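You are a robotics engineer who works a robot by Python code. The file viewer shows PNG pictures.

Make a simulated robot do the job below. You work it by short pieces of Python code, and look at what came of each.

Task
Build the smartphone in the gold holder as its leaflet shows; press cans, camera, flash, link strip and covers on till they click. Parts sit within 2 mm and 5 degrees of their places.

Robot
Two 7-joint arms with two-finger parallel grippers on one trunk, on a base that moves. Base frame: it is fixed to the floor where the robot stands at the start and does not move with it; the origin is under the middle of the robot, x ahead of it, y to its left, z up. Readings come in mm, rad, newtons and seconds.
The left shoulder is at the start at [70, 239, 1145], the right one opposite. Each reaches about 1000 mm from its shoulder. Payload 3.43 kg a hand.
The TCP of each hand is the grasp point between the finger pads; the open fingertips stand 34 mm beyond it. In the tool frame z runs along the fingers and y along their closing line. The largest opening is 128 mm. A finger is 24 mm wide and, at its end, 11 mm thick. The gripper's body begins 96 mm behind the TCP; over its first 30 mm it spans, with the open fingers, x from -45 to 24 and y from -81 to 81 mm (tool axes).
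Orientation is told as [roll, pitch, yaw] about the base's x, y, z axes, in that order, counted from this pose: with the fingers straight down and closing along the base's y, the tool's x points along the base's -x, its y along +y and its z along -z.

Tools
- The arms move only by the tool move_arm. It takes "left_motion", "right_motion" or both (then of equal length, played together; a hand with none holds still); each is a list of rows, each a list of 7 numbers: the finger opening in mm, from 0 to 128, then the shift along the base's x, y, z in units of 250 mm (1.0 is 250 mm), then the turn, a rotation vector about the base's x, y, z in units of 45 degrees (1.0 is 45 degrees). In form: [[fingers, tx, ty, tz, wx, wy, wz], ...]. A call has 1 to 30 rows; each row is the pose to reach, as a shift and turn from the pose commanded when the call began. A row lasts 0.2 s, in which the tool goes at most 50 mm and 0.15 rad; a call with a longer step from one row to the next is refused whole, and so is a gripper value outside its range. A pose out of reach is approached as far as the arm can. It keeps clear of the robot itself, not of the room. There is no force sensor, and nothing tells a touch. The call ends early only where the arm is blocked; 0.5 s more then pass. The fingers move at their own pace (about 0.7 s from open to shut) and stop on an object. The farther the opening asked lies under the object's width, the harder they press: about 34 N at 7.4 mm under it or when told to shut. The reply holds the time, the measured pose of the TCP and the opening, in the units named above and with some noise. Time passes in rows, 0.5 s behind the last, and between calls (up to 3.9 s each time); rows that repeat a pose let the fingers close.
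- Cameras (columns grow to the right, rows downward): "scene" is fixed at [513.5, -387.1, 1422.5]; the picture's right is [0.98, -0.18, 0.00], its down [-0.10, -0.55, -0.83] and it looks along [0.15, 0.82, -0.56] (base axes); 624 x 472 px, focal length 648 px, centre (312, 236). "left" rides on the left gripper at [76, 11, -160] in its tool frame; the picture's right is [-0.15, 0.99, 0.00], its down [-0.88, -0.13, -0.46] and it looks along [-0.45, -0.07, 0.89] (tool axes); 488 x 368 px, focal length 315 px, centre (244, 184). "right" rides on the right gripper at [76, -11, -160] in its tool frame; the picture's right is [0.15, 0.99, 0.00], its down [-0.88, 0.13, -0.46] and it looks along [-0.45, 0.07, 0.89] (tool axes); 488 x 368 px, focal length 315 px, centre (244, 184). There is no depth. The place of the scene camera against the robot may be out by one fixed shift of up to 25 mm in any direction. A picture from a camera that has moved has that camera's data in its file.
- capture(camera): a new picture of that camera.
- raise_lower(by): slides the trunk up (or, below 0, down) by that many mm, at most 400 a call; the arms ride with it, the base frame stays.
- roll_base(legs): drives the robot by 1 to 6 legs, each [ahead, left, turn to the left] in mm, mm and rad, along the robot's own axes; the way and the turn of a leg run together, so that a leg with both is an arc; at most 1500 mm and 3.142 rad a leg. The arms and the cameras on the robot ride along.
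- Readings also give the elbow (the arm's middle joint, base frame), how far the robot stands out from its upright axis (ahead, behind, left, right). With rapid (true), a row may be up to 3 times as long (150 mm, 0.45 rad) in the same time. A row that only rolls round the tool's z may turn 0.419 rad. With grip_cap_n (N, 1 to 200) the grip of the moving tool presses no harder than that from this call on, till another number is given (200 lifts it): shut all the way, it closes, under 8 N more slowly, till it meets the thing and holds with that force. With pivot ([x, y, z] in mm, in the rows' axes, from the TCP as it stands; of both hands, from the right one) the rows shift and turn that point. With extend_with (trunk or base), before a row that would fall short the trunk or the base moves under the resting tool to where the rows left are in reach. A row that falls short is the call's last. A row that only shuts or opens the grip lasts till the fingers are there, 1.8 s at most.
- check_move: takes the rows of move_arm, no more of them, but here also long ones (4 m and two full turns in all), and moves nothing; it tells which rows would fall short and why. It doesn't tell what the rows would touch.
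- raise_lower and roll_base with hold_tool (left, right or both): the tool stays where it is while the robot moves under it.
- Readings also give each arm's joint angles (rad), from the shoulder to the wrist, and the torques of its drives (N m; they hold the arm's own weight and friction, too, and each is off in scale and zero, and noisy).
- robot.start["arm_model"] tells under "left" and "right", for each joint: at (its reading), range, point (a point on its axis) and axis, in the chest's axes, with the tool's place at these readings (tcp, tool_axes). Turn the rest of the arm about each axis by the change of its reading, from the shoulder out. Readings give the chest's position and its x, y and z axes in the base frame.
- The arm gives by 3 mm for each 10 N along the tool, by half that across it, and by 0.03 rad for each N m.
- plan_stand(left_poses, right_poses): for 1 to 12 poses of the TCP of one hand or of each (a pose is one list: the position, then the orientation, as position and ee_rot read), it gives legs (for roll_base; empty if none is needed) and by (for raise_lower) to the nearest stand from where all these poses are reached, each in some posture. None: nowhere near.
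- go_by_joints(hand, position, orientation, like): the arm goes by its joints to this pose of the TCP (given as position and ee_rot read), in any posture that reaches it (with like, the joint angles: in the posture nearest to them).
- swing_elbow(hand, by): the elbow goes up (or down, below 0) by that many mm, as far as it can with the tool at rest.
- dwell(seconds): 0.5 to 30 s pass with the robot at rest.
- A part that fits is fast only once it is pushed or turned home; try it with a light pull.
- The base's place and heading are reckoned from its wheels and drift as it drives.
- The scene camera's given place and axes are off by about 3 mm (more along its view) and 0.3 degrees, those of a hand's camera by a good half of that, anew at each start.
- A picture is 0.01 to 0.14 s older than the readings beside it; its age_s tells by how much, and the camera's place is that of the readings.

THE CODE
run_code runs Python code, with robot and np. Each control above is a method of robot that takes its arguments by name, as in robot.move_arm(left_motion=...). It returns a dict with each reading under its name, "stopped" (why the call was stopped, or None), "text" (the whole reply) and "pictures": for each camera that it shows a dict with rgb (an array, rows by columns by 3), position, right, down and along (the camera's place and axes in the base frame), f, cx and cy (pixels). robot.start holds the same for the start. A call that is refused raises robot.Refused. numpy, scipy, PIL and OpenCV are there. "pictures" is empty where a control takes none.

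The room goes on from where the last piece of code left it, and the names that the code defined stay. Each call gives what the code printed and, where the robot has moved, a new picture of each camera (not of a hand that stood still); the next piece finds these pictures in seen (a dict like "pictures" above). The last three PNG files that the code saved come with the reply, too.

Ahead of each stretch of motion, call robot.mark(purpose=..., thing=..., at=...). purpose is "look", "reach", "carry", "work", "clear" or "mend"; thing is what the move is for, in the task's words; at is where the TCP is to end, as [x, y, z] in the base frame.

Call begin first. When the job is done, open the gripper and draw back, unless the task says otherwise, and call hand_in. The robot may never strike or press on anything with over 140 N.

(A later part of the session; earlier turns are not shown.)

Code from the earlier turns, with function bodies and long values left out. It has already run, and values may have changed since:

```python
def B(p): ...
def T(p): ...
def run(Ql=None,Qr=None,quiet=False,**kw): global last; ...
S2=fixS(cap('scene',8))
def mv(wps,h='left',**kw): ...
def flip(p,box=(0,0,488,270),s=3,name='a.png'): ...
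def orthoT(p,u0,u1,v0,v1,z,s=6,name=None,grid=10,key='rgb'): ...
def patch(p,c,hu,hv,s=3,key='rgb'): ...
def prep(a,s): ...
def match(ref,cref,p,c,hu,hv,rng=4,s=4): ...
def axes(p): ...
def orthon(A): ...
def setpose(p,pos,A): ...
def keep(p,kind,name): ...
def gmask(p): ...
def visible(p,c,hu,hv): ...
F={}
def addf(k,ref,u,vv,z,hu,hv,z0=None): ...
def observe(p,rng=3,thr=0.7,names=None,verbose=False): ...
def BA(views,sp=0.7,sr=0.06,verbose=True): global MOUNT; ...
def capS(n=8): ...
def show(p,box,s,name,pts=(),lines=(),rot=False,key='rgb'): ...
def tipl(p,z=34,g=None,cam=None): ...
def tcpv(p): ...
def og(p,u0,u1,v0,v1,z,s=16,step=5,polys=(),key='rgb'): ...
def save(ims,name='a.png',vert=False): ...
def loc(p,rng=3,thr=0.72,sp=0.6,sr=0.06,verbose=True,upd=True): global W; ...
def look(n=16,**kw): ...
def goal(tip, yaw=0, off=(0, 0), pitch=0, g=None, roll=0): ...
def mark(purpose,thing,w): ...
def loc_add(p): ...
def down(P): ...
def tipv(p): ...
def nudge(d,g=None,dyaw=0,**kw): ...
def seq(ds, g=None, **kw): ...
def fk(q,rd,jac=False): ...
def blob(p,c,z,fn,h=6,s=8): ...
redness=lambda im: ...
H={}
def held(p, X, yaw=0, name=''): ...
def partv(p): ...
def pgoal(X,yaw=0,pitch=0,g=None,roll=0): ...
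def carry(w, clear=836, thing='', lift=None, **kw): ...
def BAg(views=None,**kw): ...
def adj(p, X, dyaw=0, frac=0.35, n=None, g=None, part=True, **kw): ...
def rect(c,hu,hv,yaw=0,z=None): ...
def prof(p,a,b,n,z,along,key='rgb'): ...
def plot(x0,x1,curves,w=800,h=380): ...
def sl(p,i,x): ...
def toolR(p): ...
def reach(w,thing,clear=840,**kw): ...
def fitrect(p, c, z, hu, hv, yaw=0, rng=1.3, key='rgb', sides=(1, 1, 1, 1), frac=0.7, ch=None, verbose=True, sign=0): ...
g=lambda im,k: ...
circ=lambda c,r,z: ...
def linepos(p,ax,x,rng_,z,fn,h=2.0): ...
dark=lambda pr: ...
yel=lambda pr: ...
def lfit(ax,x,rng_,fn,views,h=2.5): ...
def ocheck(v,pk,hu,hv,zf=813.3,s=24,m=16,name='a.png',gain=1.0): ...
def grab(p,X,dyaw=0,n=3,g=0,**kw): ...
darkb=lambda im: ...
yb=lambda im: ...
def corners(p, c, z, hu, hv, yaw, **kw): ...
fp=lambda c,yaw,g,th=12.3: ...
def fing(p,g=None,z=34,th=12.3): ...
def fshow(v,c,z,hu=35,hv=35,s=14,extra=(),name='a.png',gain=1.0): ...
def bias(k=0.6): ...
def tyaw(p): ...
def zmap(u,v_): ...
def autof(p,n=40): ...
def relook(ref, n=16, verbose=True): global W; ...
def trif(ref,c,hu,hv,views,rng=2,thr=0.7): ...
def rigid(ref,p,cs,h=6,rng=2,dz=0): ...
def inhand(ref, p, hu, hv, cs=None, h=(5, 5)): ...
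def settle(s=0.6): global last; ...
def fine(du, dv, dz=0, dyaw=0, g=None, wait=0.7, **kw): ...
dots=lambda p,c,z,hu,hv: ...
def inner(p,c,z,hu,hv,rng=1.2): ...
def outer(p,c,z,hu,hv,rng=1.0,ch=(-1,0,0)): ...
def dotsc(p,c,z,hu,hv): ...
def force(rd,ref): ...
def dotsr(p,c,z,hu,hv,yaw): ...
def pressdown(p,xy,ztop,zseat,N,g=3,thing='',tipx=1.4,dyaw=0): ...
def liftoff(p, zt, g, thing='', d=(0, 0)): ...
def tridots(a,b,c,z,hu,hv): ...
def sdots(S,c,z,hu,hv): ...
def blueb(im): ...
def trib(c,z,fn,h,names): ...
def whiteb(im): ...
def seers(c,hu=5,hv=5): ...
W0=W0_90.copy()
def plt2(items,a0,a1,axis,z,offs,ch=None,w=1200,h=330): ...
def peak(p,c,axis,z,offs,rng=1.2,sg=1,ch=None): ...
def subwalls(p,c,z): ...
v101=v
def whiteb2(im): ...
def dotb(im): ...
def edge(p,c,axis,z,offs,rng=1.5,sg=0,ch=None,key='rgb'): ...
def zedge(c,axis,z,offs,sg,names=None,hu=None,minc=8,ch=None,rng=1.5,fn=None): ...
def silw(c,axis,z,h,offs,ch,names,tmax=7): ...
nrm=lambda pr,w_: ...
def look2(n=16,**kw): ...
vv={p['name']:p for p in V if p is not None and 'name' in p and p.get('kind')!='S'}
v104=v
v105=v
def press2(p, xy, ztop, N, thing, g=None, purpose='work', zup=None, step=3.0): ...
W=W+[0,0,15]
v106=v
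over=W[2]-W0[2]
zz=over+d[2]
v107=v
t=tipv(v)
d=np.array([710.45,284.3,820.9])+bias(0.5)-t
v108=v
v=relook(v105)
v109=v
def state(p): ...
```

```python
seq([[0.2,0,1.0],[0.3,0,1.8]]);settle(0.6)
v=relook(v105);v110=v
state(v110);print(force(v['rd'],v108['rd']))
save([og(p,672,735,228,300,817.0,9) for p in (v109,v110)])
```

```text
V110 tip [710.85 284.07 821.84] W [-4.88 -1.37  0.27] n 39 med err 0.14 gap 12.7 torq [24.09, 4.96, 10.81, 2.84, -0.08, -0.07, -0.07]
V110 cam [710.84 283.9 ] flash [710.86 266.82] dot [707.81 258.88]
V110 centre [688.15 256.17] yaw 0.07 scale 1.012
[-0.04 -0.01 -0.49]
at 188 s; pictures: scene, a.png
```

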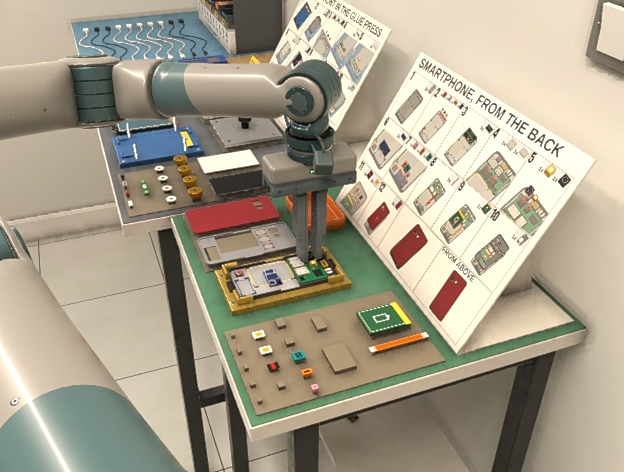

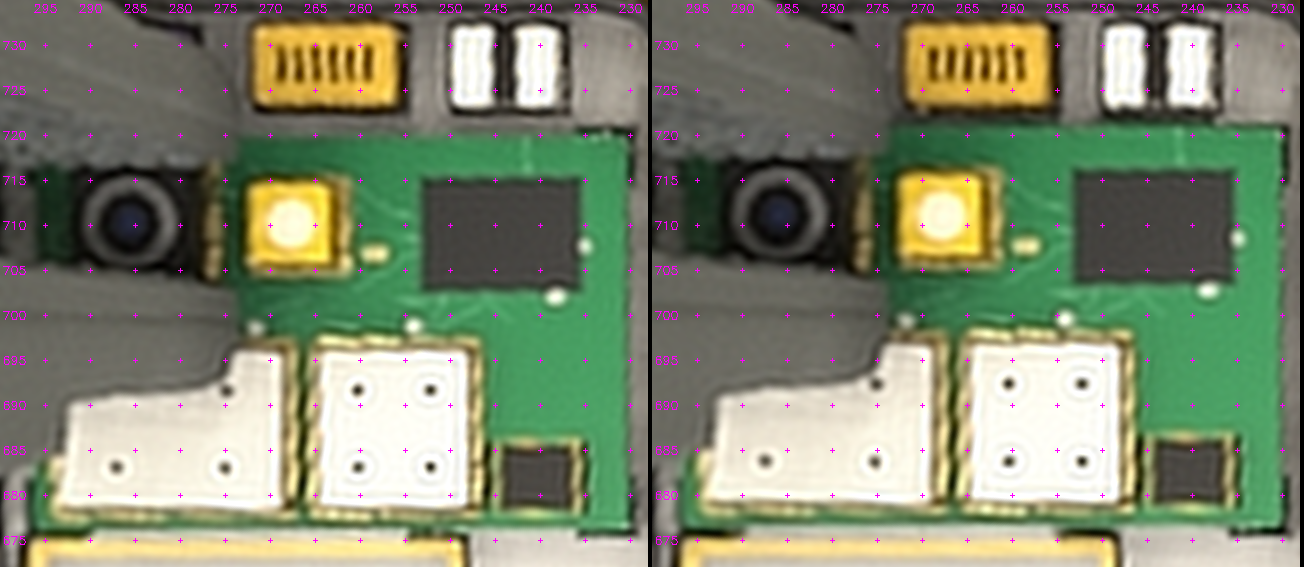

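```python
seq([[-0.5,0.4,-0.3],[-0.55,0.45,-1.3],[-0.55,0.45,-2.2]]);settle(0.6)
v=relook(v105);v111=v
state(v111);print(force(v['rd'],v108['rd']))
save([og(p,672,735,228,300,817.0,9) for p in (v108,v111)])
```

```text
V111 tip [710.49 284.29 820.08] W [-4.7  -1.6   0.71] n 39 med err 0.14 gap 12.7 torq [22.53, 4.98, 9.92, 2.74, 0.01, -0.17, -0.06]
V111 cam [710.41 283.42] flash [710.44 266.57] dot [707.4  258.66]
V111 centre [687.92 256.  ] yaw 0.08 scale 1.004
[ 0.47 -0.04  1.85]
at 190 s; pictures: scene, a.png
```

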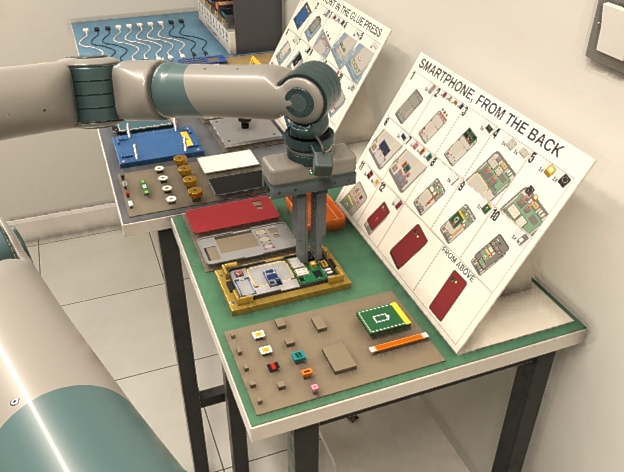

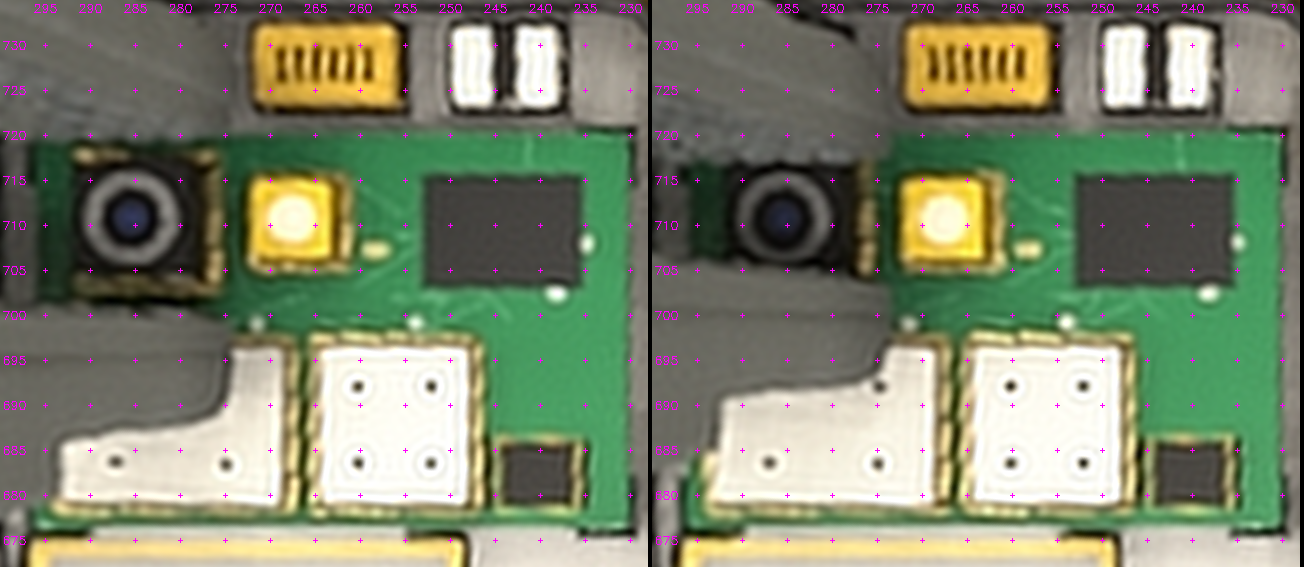

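```python
for p in (v104,v105,v106,v111): a=subwalls(p,(642.2+(0 if p is v104 else -0.3),260.5),817.2);print(T(p['position']))
robot.mark(purpose='clear',thing='camera',at=B(tcpv(v)+[0,0,8]).tolist())
seq([[0,0,0,19]],grip_cap_n=200)
W=np.array([-4.9,-1.4,-0.3])
w=goal([642.3,260.5,823.0],90,off=(3,0),g=26)
Q=carry(w,831);mark('reach','sub board',w);run(Q,quiet=True);settle(0.6)
v=look2();v112=v
fshow(v,(642.3,260.5),817,28,28,16)
subwalls(v,(642.3,260.6),817.2)
```

```text
V104 V [241.96 251.05 253.22 269.31 279.69] U [632.8  642.13 634.92 649.53 650.97]
[ 629.94  186.86 1008.16]
V105 V [242.01 251.11 253.26 269.24 279.58] U [632.35 641.93 634.66 649.2  650.86]
[ 698.55  209.52 1020.87]
V106 V [242.06 251.15 253.29 269.23 279.49] U [632.24 642.   634.48 649.48 650.95]
[ 674.37  205.05 1011.66]
V111 V [242.02 251.12 253.23 269.26 279.57] U [632.3  641.85 634.68 649.3  650.95]
[ 698.66  209.57 1014.18]
V112 tip [642.77 263.72 822.7 ] W [-4.26 -1.14 -0.6 ] dcam [-3.38 -0.35 -0.45] [-0.01  0.01  0.06] tcpread-vis [2.06 0.22 2.3 ] rot [-0.07  0.29 -0.07] gap 26.3
    pk_sub2:0.29 pk_sub3:0.03 holdFL:0.18 b_chip:0.27 b_conn:0.85 p_purple:0.24 p_white:0.29
V112 V [242.08 251.03 253.28 269.26 279.76] U [632.71 642.14 634.97 649.64 651.06]
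at 193 s; pictures: scene, left, a.png
```

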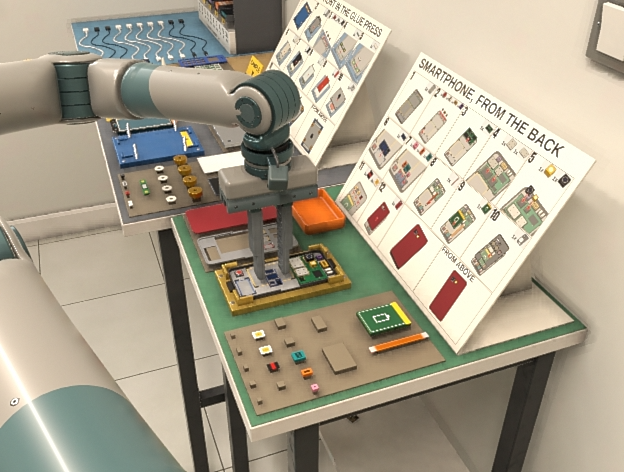

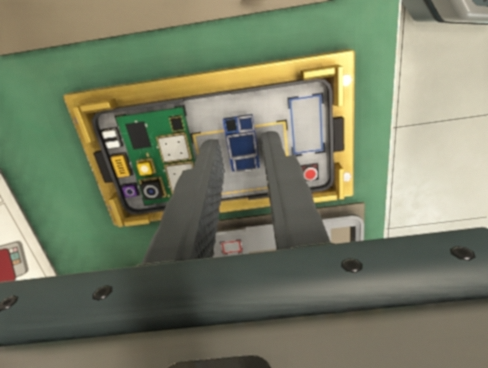

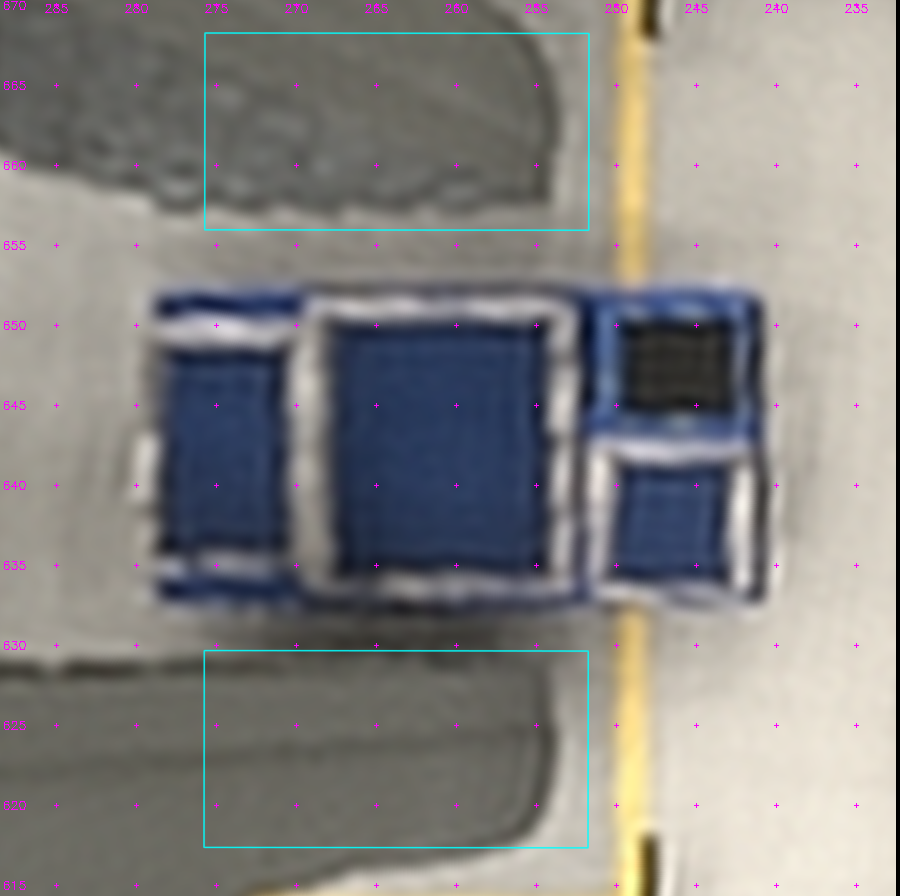

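```python
W0=np.array([-4.75,-1.3,-0.35])
X=np.array([642.28,263.5,815.25])+bias(0.5)
robot.mark(purpose='reach',thing='sub board',at=B(X+[0,0,34]).tolist())
r=grab(v,X,0,4,grip_cap_n=12);settle(0.6)
v=relook(v112);v113=v
a1=subwalls(v112,(642.3,260.6),817.2);a2=subwalls(v113,(642.3,260.6),817.2);print(a2[0]-a1[0],a2[1]-a1[1])
save([np.clip(og(p,623,661,234,287,817.2,14)*1.1,0,255).astype(np.uint8) for p in (v112,v113)])
```

```text
V113 tip [641.94 263.03 814.28] W [-4.77 -1.69 -1.44] n 37 med err 0.11 gap 19.4 torq [20.81, 6.01, 10.49, 2.53, -0.13, -0.22, -0.08]
V112 V [242.08 251.03 253.28 269.26 279.76] U [632.71 642.14 634.97 649.64 651.06]
V113 V [242.08 251.18 253.33 269.36 279.82] U [632.54 641.58 634.4  648.98 650.4 ]
[0.01 0.15 0.04 0.1  0.06] [-0.17 -0.57 -0.57 -0.66 -0.66]
at 195 s; pictures: scene, left, a.png
```

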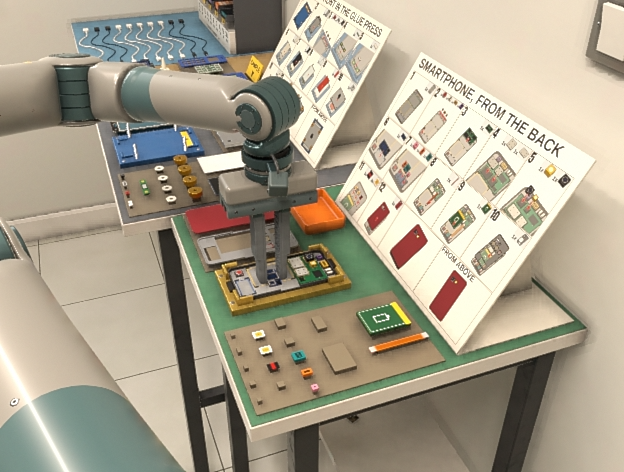

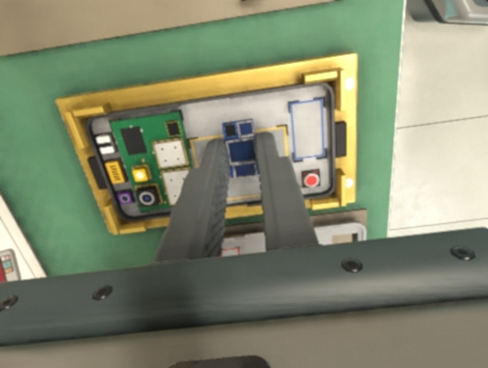

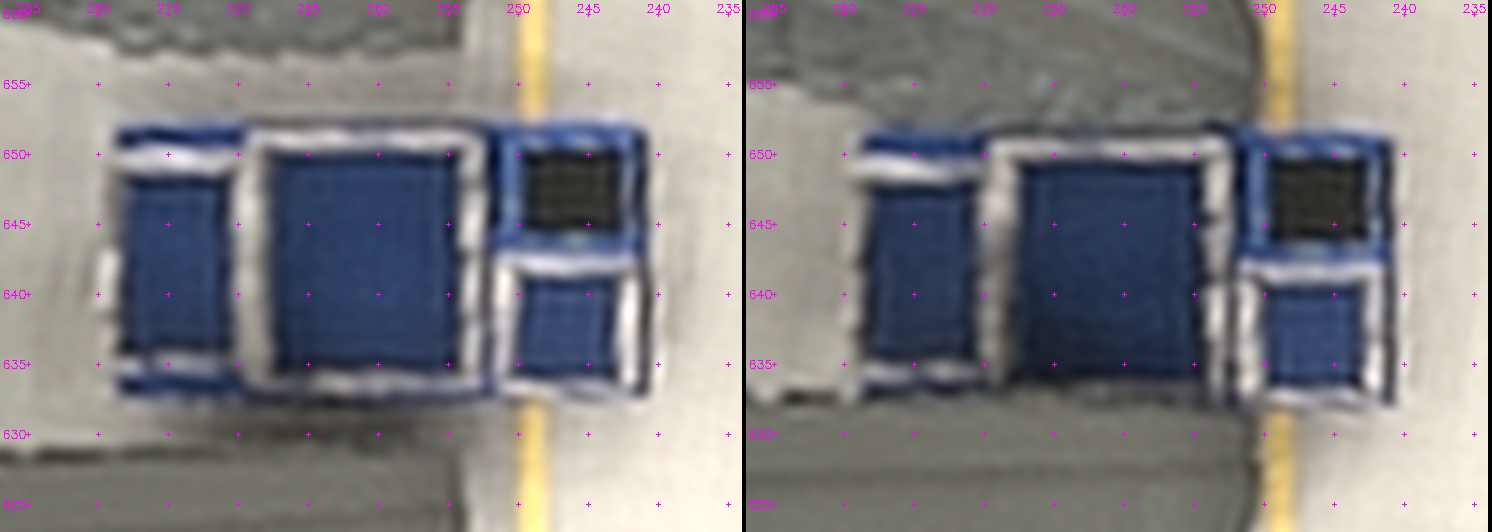

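```python
held(v,[641.68,260.57,817.7],0.1,'sub');H['size']=(10,19)
W=np.array([-4.85,-1.5,-0.7])
tg=np.array([598.08,254.5])
w=pgoal([tg[0],tg[1],828.3],89.9)
mark('carry','sub board',w)
run(carry(w,830),quiet=True);settle(0.7)
v=relook(v101);vref=v101;v114=v
X,e=partv(v);subwalls(v,X,X[2]-0.5)
ocheck(v,tg,10,19,813.3,s=13,m=16,gain=1.0)
```

```text
in hand at [ 2.46  0.29 30.59]
V114 tip [598.44 257.27 825.62] W [-4.55 -1.19  0.03] n 40 med err 0.13 gap 19.4 torq [19.62, 5.21, 10.75, 2.46, -0.09, -0.1, -0.04]
V114 V [236.24 245.4  247.57 263.66 273.87] U [589.04 598.   590.94 605.41 606.89]
part [598.18 254.81 829.03] ang [ 0.08 -0.02  0.07] err [0.1  0.31] torq [19.62, 5.21, 10.75, 2.46, -0.09, -0.1, -0.04]
at 198 s; pictures: scene, left, a.png
```

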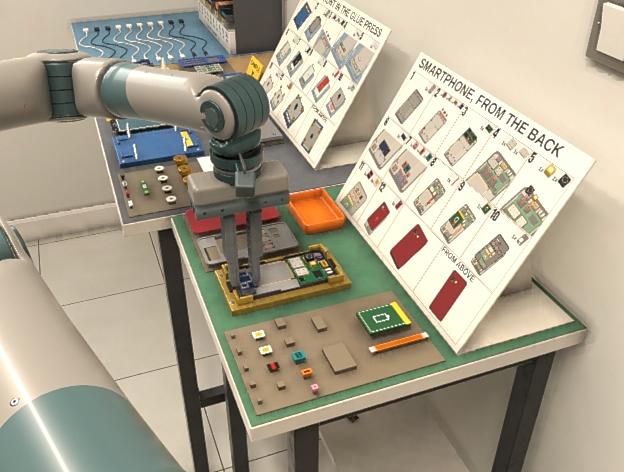

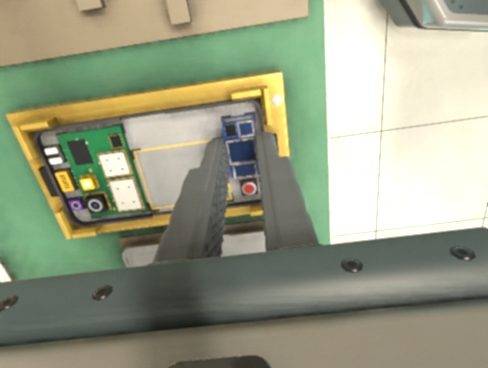

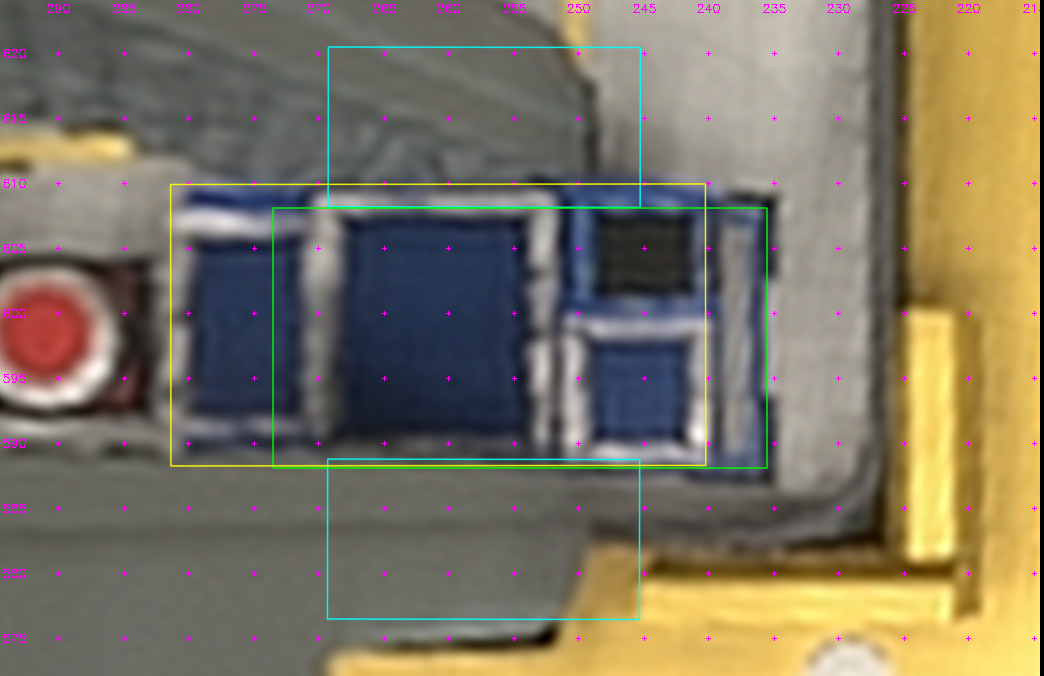

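```python
tg=np.array([598.05,254.65])
X=np.r_[tg,822.7]+bias(0.5)
adj(v,X,0);settle(0.6)
v=relook(vref);v115=v
ocheck(v,tg,10,19,813.3,s=13,m=16,gain=1.0)
```

```text
V115 tip [598.51 256.48 818.96] W [-4.45 -1.79 -0.49] n 40 med err 0.13 gap 19.4 torq [19.83, 5.74, 10.6, 2.43, -0.11, -0.1, -0.05]
part [598.24 254.03 822.38] ang [-0.07 -0.01  0.06] err [ 0.19 -0.62] torq [19.83, 5.74, 10.6, 2.43, -0.11, -0.1, -0.05]
at 200 s; pictures: scene, left, a.png
```

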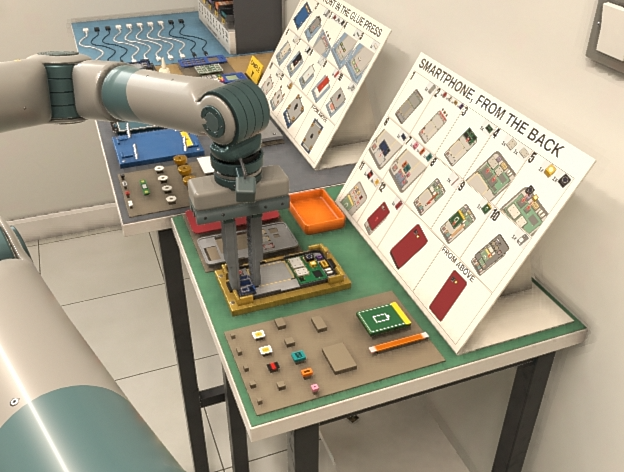

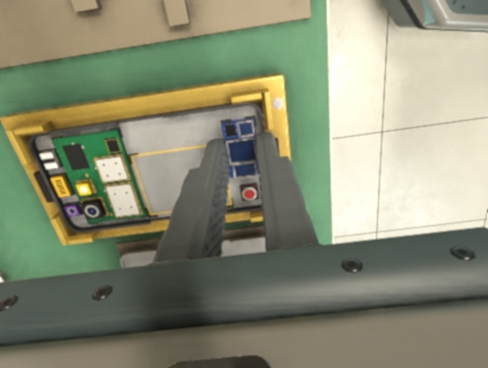

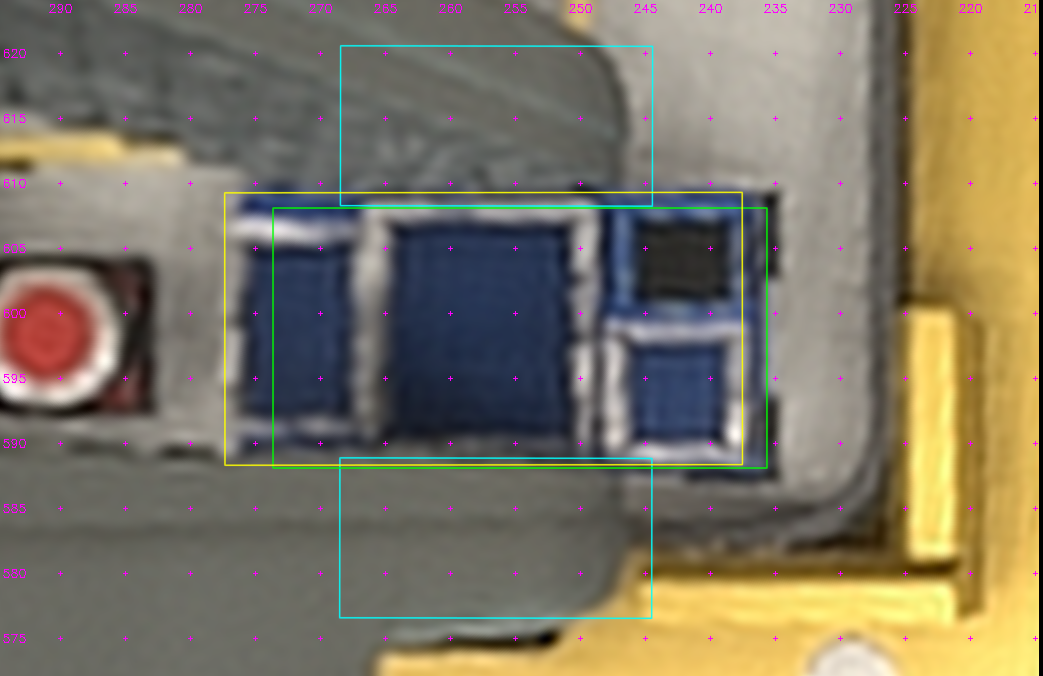

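```python
seq([[-0.1,0.4,1.4],[-0.1,0.4,0.1]]);settle(0.6)
v=relook(vref);v116=v
X,e=partv(v);print(X,e,X[:2]-tg)
```

```text
V116 tip [598.31 256.58 819.8 ] W [-4.54 -2.12  0.25] n 40 med err 0.14 gap 19.4 torq [19.58, 5.97, 10.59, 2.55, -0.1, -0.1, -0.06]
[598.05 254.13 823.21] [-0.02  0.01  0.07] [-0.   -0.52]
at 201 s; pictures: scene
```

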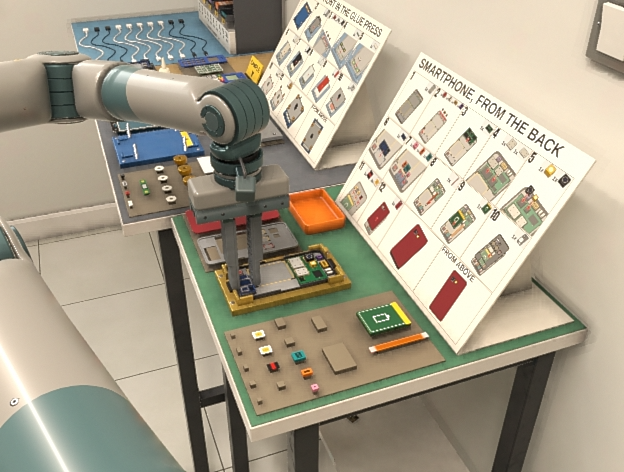

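```python
seq([[0,0.15,-0.35]]);settle(0.6)
v=relook(vref);v117=v
X,e=partv(v);print(X,e,X[:2]-tg)
```

```text
V117 tip [598.1  256.72 819.45] W [-4.75 -2.11  0.26] n 40 med err 0.12 gap 19.4 torq [19.59, 6.0, 10.71, 2.47, -0.07, -0.11, -0.06]
[597.83 254.27 822.87] [-0.04  0.01  0.07] [-0.22 -0.38]
at 202 s; pictures: scene
```

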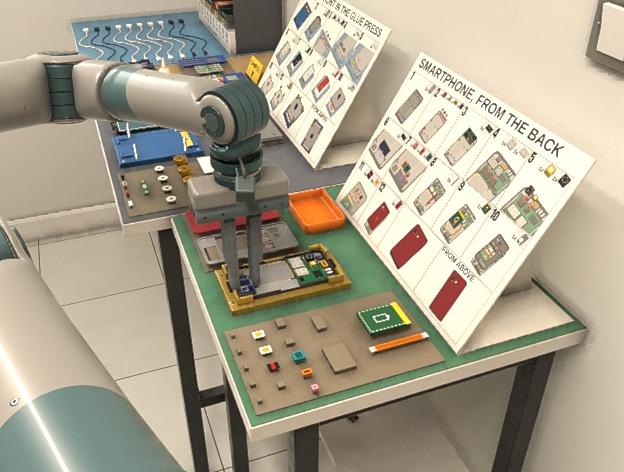

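```python
seq([[0,0,0,24]]);settle(0.5)
v=relook(vref);v118=v
a=subwalls(v,(598.1,254.6),817.2)
print('V',a[0][1:4]-np.array([251.05,253.27,269.26])+260.5,'U',a[1][1:]-np.array([642.14,634.97,649.64,651.06])+642.28)
ocheck(v,tg,10,19,815.3,s=15,m=10,gain=1.0)
```

```text
V118 tip [597.88 256.78 819.26] W [-5.02 -2.31  0.06] n 40 med err 0.14 gap 24.4 torq [19.69, 5.48, 10.59, 2.4, -0.08, -0.1, -0.04]
V118 V [236.32 245.34 247.6  263.58 273.87] U [588.8  597.75 590.76 605.24 606.78]
V [254.79 254.83 254.82] U [597.89 598.07 597.88 598.  ]
part [597.61 254.3  822.66] ang [ 0.38 -0.07  0.07] err [-0.44 -0.35] torq [19.69, 5.48, 10.59, 2.4, -0.08, -0.1, -0.04]
at 203 s; pictures: scene, left, a.png
```

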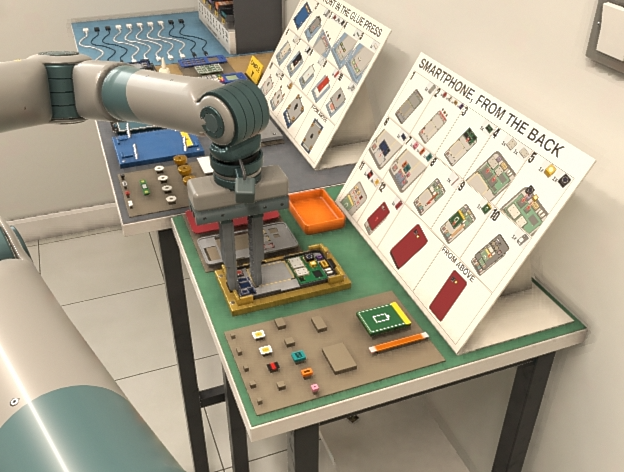

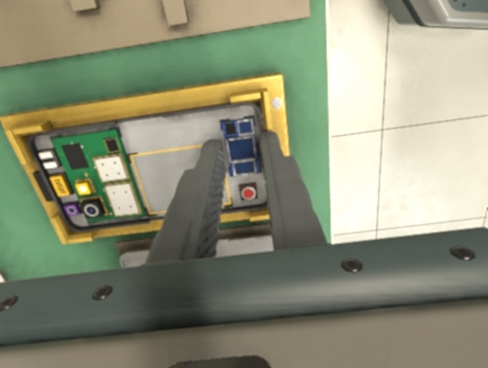

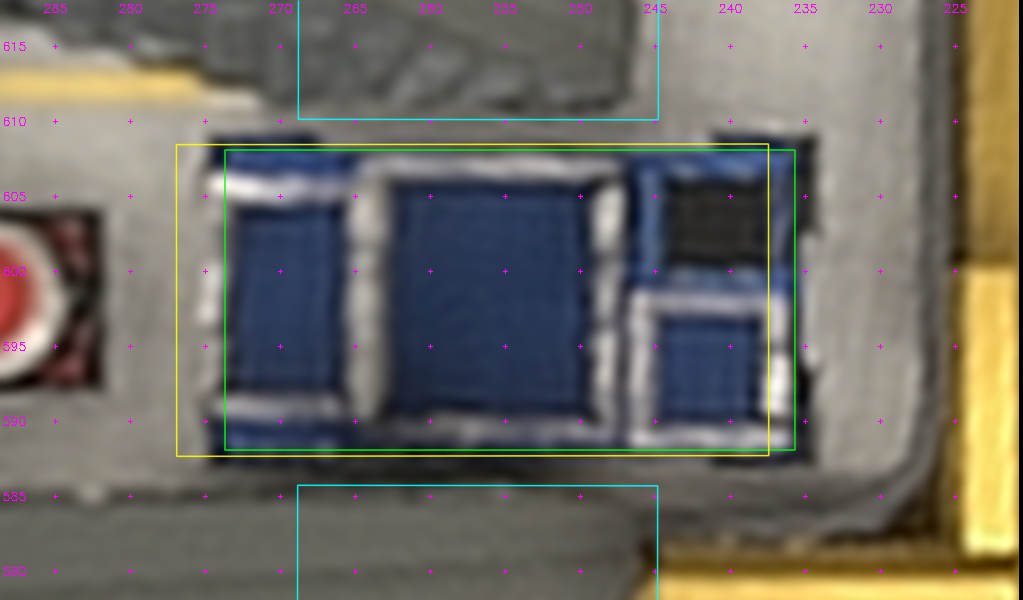

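```python
S=capS(24)
for p in (v112,v118):
    c=(642.28,260.5) if p is v112 else (597.96,254.8)
    print([round(peak(p,(c[0]+du,c[1]+dv),'V',817.2,[-1,0,1],1.1)-c[1],2) for dv in (-7.2,8.8) for du in (-6,-2,2,6)])
print(S2['name'] if 'name' in S2 else '', S2['rgb'].shape)
a=og(S2,674.15-16,674.15+16,148.55-28,148.55+28,813.2,12);b=og(S,597.96-16,597.96+16,254.8-28,254.8+28,817.2,12)
save([a,b])
```

```text
[np.float64(-7.24), np.float64(-7.17), np.float64(-7.23), np.float64(-7.27), np.float64(8.48), np.float64(8.83), np.float64(8.79), np.float64(8.82)]
[np.float64(-7.16), np.float64(-7.25), np.float64(-7.41), np.float64(-7.44), np.float64(8.84), np.float64(8.83), np.float64(8.82), np.float64(8.75)]
S (472, 624, 3)
at 203 s; pictures: a.png
```

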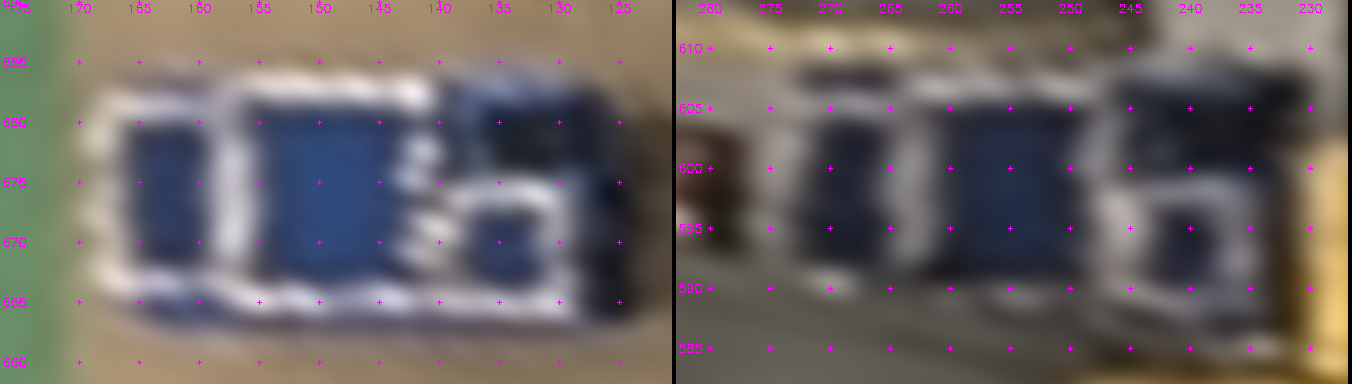

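```python
H.clear()
for k in ['pk_sub1','pk_sub2','pk_sub3']:F[k]['alive']=False
Xp=trib((623.6,34.7),813.4,darkb,1.8,['V3','V42','V43','V59','V76','V83','V84'][1:])
W0_90=W0.copy();W0=np.array([-2.6,-1.0,-0.4]);W=W0.copy()
w=goal([Xp[0],Xp[1],819.3],0,off=(4,0),g=14)
Q=carry(w,840);mark('reach','pink part',w);run(Q,quiet=True,grip_cap_n=200);settle(0.7)
v=look2();v119=v;vpre=v
print(blob(v,Xp,Xp[2],darkb,1.8))
fshow(v,Xp,813.4,22,26,16)
```

```text
[623.63  34.58 813.34] [0.02, 0.04, 0.04, 0.03, 0.03, 0.03]
V119 tip [627.89  33.67 819.14] W [-2.15 -1.9  -0.56] dcam [ 0.82  1.62 -0.74] [ 0.02 -0.    0.02] tcpread-vis [2.42 1.11 2.06] rot [0.   0.32 0.09] gap 14.2
    sim1:0.04 sim2:0.02 sd:0.42 teal:0.12 pink:0.11 matNR:0.30
[623.73  34.57 813.34]
at 209 s; pictures: scene, left, a.png
```

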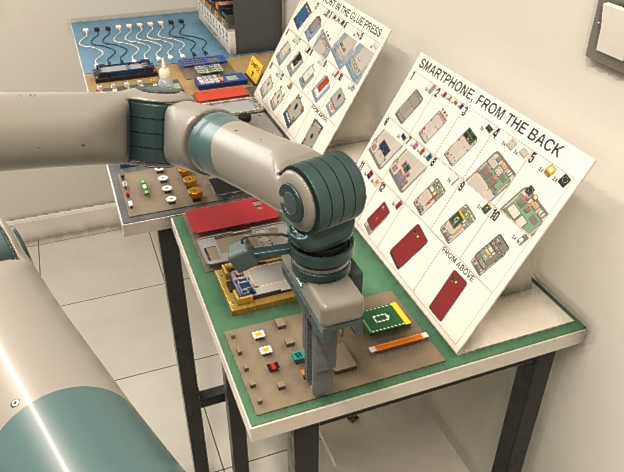

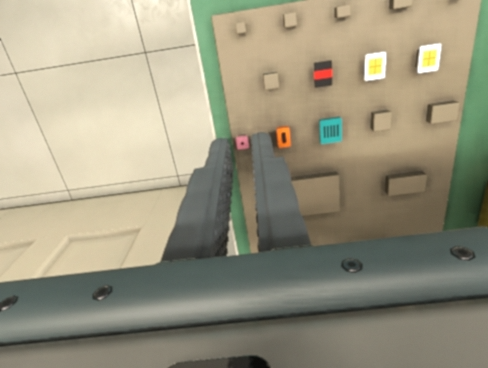

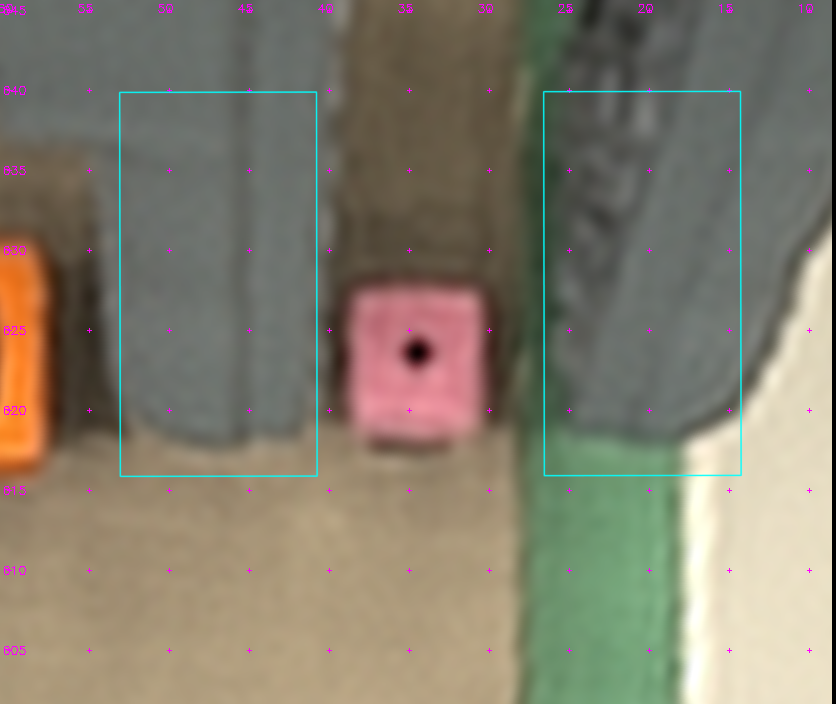

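```python
X=np.array([627.7,34.57,812.9])+bias(0.5)
robot.mark(purpose='reach',thing='pink part',at=B(X+[0,0,34]).tolist())
r=grab(v,X,0,4,grip_cap_n=10);settle(0.6)
F['pink']['alive']=False
v=relook(v119);v120=v
c=blob(v,Xp,Xp[2],darkb,1.8);print(c)
save([np.clip(og(p,613,634,24,45,813.4,26)*g_,0,255).astype(np.uint8) for p,g_ in ((v119,1),(v120,1.4))])
```

```text
V120 tip [627.36  33.63 813.23] W [-2.81 -2.35 -0.15] n 35 med err 0.08 gap 6.3 torq [26.92, 0.62, 10.82, 2.86, -0.08, -0.11, -0.06]
[623.81  33.83 813.34]
at 211 s; pictures: scene, left, a.png
```

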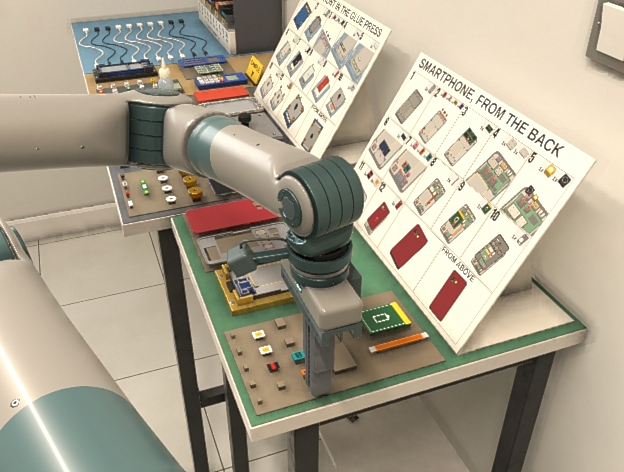

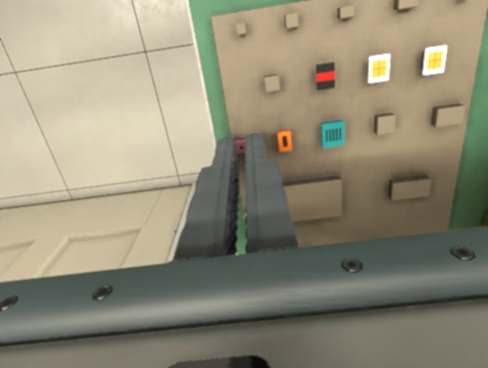

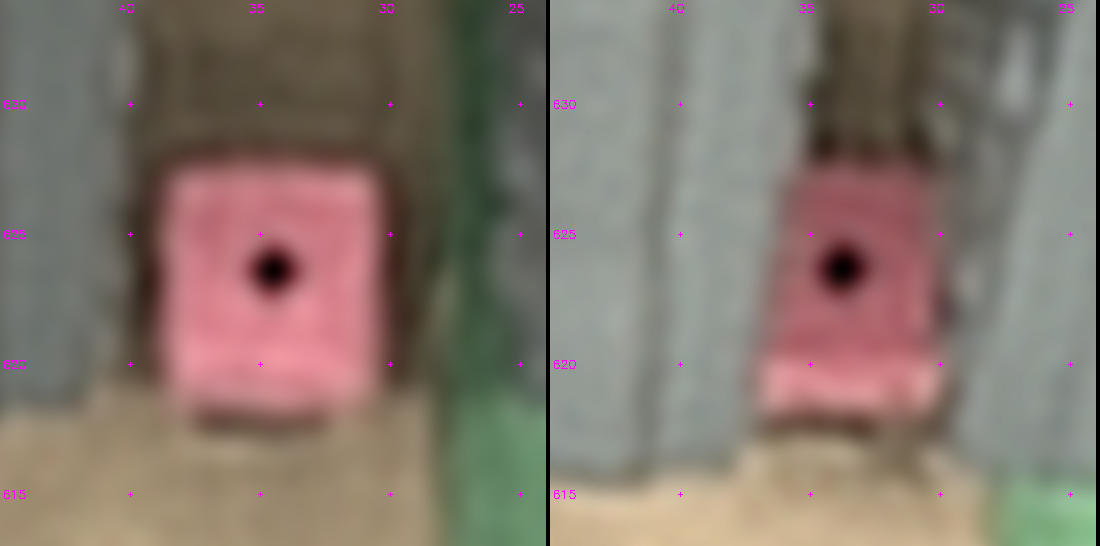

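```python
held(v,[c[0],c[1],813.34],0,'pink');H['size']=(4,4)
W=np.array([-2.6,-1.0,-0.4])
tg=np.array([593.27,240.7])
w=pgoal([tg[0],tg[1],826.5],0)
mark('carry','pink part',w)
run(carry(w,840),quiet=True);settle(0.7)
v=look2();vref=v;v121=v
X,e=partv(v);print(blob(v,X,X[2],darkb,1.8))
ocheck(v,tg,4,4,817.3,s=16,m=22,gain=1.2)
```

```text
in hand at [ 3.55  0.21 33.9 ]
V121 tip [597.17 240.44 827.18] W [-2.24 -0.94  0.38] dcam [-0.76  1.89  0.37] [ 0.    0.03 -0.03] tcpread-vis [3.02 0.61 0.92] rot [-0.19  0.02  0.08] gap 6.3
    sim1:0.18 sim2:0.07 sd:0.59 teal:0.13 orange:0.12 sdpk:0.13 simpk:0.12 matNL:0.08 holdNL:0.15 simpk2:0.26 simpk1:0.03 sdpk1:0.03
[593.61 240.65 827.29]
part [593.62 240.64 827.29] ang [-0.12 -0.13 -0.02] err [ 0.35 -0.06] torq [20.22, 4.17, 10.73, 2.02, -0.07, -0.14, -0.05]
at 215 s; pictures: scene, left, a.png
```

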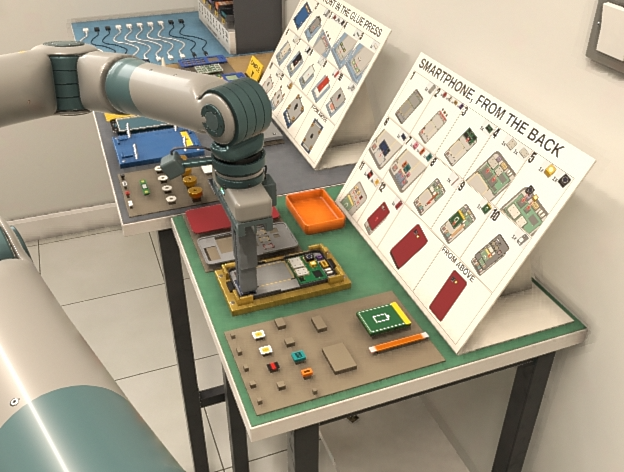

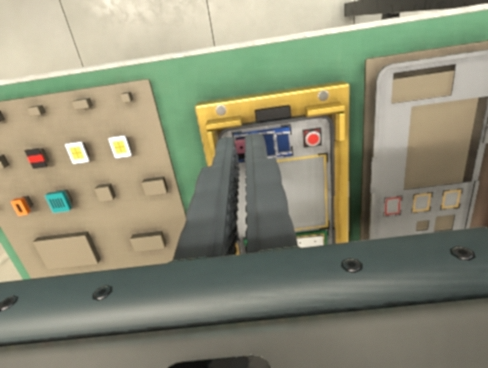

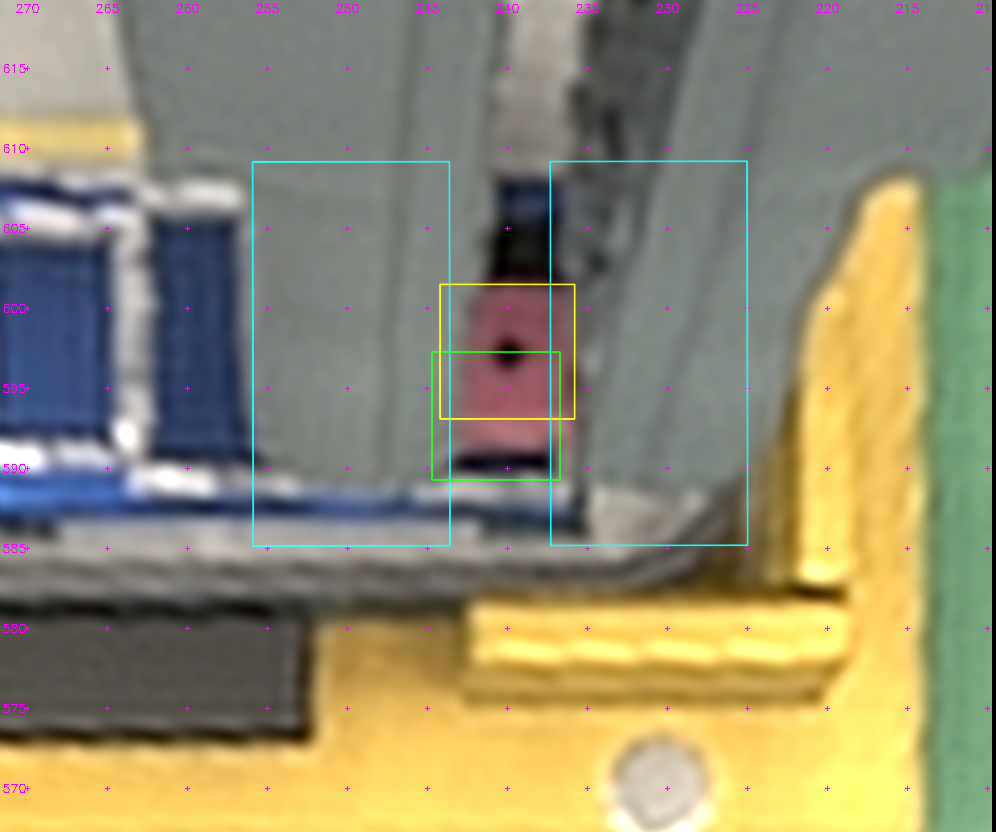

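```python
o=np.linspace(-2,2,5)
print(peak(v,(598,263.5),'V',817.2,o*2,1.4),peak(v,(590.7,268.8),'U',817.2,o),peak(v,(605.3,268.8),'U',817.2,o),peak(v,(588.7,240.5),'U',817.2,o*0.7))
X=np.r_[tg,822.0]+bias(0.5)
adj(v,X,0);settle(0.6)
v=relook(vref);v122=v
ocheck(v,tg,4,4,817.3,s=20,m=14,gain=1.2)
```

```text
263.44948255825403 590.7506102088201 605.6138132612621 588.6608412449012
V122 tip [597.24 240.46 821.56] W [-2.   -1.02 -0.35] n 40 med err 0.08 gap 6.3 torq [20.06, 4.93, 10.68, 2.18, -0.06, -0.14, -0.06]
part [593.69 240.66 821.66] ang [-0.1  -0.13 -0.02] err [ 0.42 -0.04] torq [20.06, 4.93, 10.68, 2.18, -0.06, -0.14, -0.06]
at 216 s; pictures: scene, left, a.png
```

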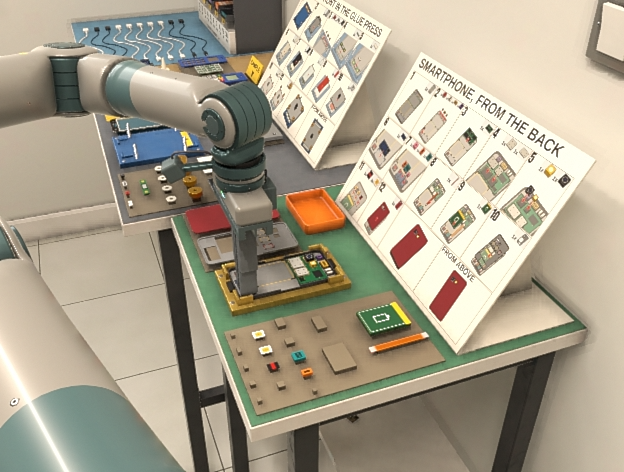

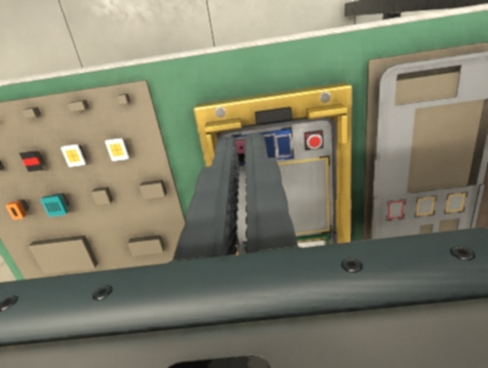

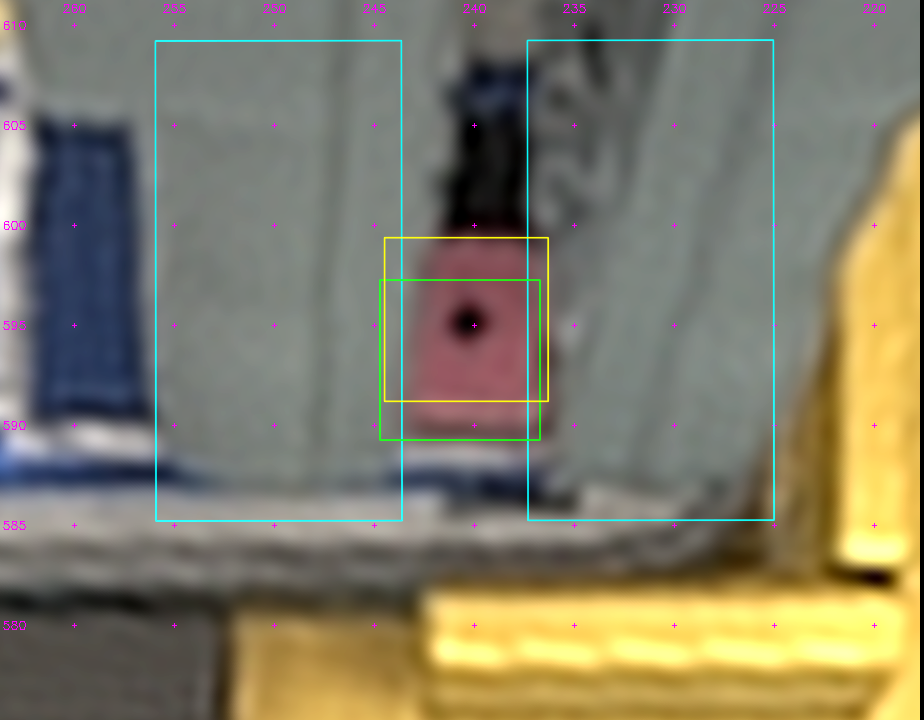

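```python
free=v122['rd']
seq([[-0.25,0,-0.2],[-0.25,0,-1.2],[-0.25,0,-2.2]]);settle(0.6)
v=relook(vref);v123=v
X,e=partv(v);print(blob(v,X,X[2],darkb,1.8),force(v['rd'],free))
ocheck(v,tg,4,4,817.3,s=20,m=14,gain=1.2)
```

```text
V123 tip [596.77 240.65 820.01] W [-2.21 -0.83  0.3 ] n 40 med err 0.10 gap 6.3 torq [19.58, 4.83, 10.58, 2.37, -0.05, -0.15, -0.05]
[593.22 240.86 820.11] [0.12 0.07 0.6 ]
part [593.22 240.86 820.11] ang [-0.09 -0.12 -0.01] err [-0.05  0.16] torq [19.58, 4.83, 10.58, 2.37, -0.05, -0.15, -0.05]
at 218 s; pictures: scene, a.png
```

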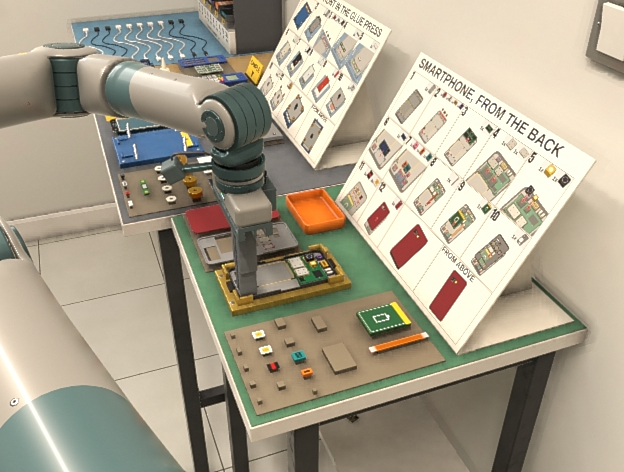

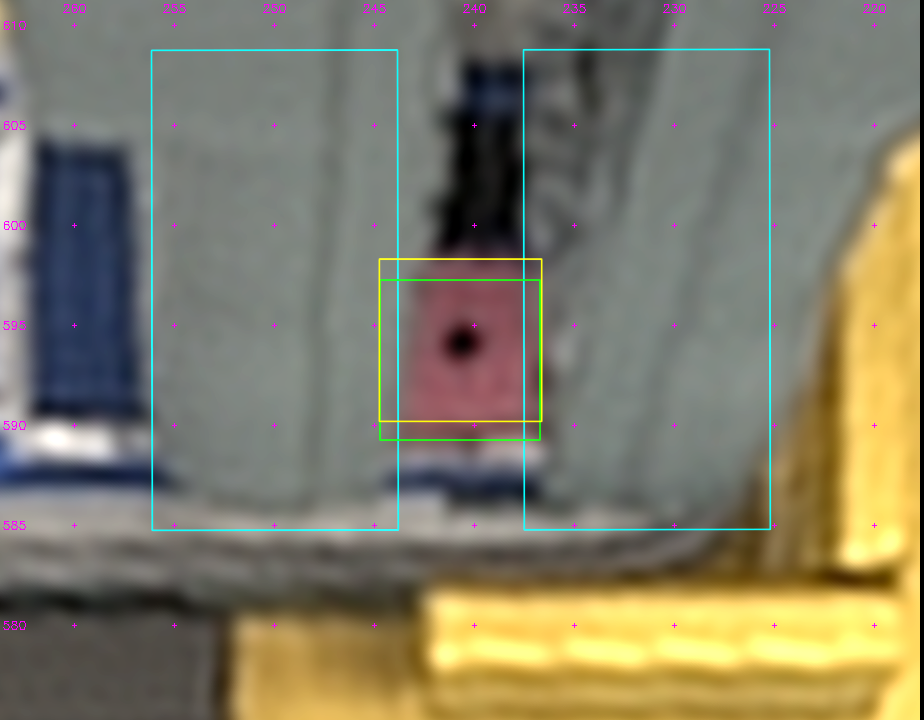

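```python
robot.mark(purpose='clear',thing='pink part',at=B(tcpv(v)+[0,0,8]).tolist())
seq([[0,0,0,10.5]]);settle(0.5)
v=relook(vref);v124=v
print(blob(v,tg,820.1,darkb,1.8),force(v['rd'],free))
ocheck(v,tg,4,4,820,s=20,m=14,gain=1.2)
Xo=trif(vv['V43'],np.array((623.7,62.4,813.4)),5,2.5,[vv[k] for k in ['V42','V59','V76','V3']]+[v119,v120])
print(blob(v119,(623.7,62.4),813.4,darkb,4.5),blob(vv['V42'],(623.7,62.4),813.4,darkb,4.5))
```

```text
V124 tip [596.5  240.83 819.73] W [-2.47 -0.64  0.02] n 39 med err 0.10 gap 10.6 torq [19.99, 4.28, 10.64, 2.31, -0.08, -0.08, -0.07]
[593.24 240.78 820.1 ] [-0.13  0.36  0.3 ]
part [592.95 241.03 819.83] ang [-0.13 -0.1  -0.01] err [-0.32  0.33] torq [19.99, 4.28, 10.64, 2.31, -0.08, -0.08, -0.07]
[623.7  62.4 813.4] -> [623.69  62.39 813.38] [0.01, 0.03, 0.02, 0.03, 0.03] ['V42', 'V59', 'V76', 'V3']
[623.6   62.14 813.4 ] [623.48  62.51 813.4 ]
at 219 s; pictures: scene, left, a.png
```

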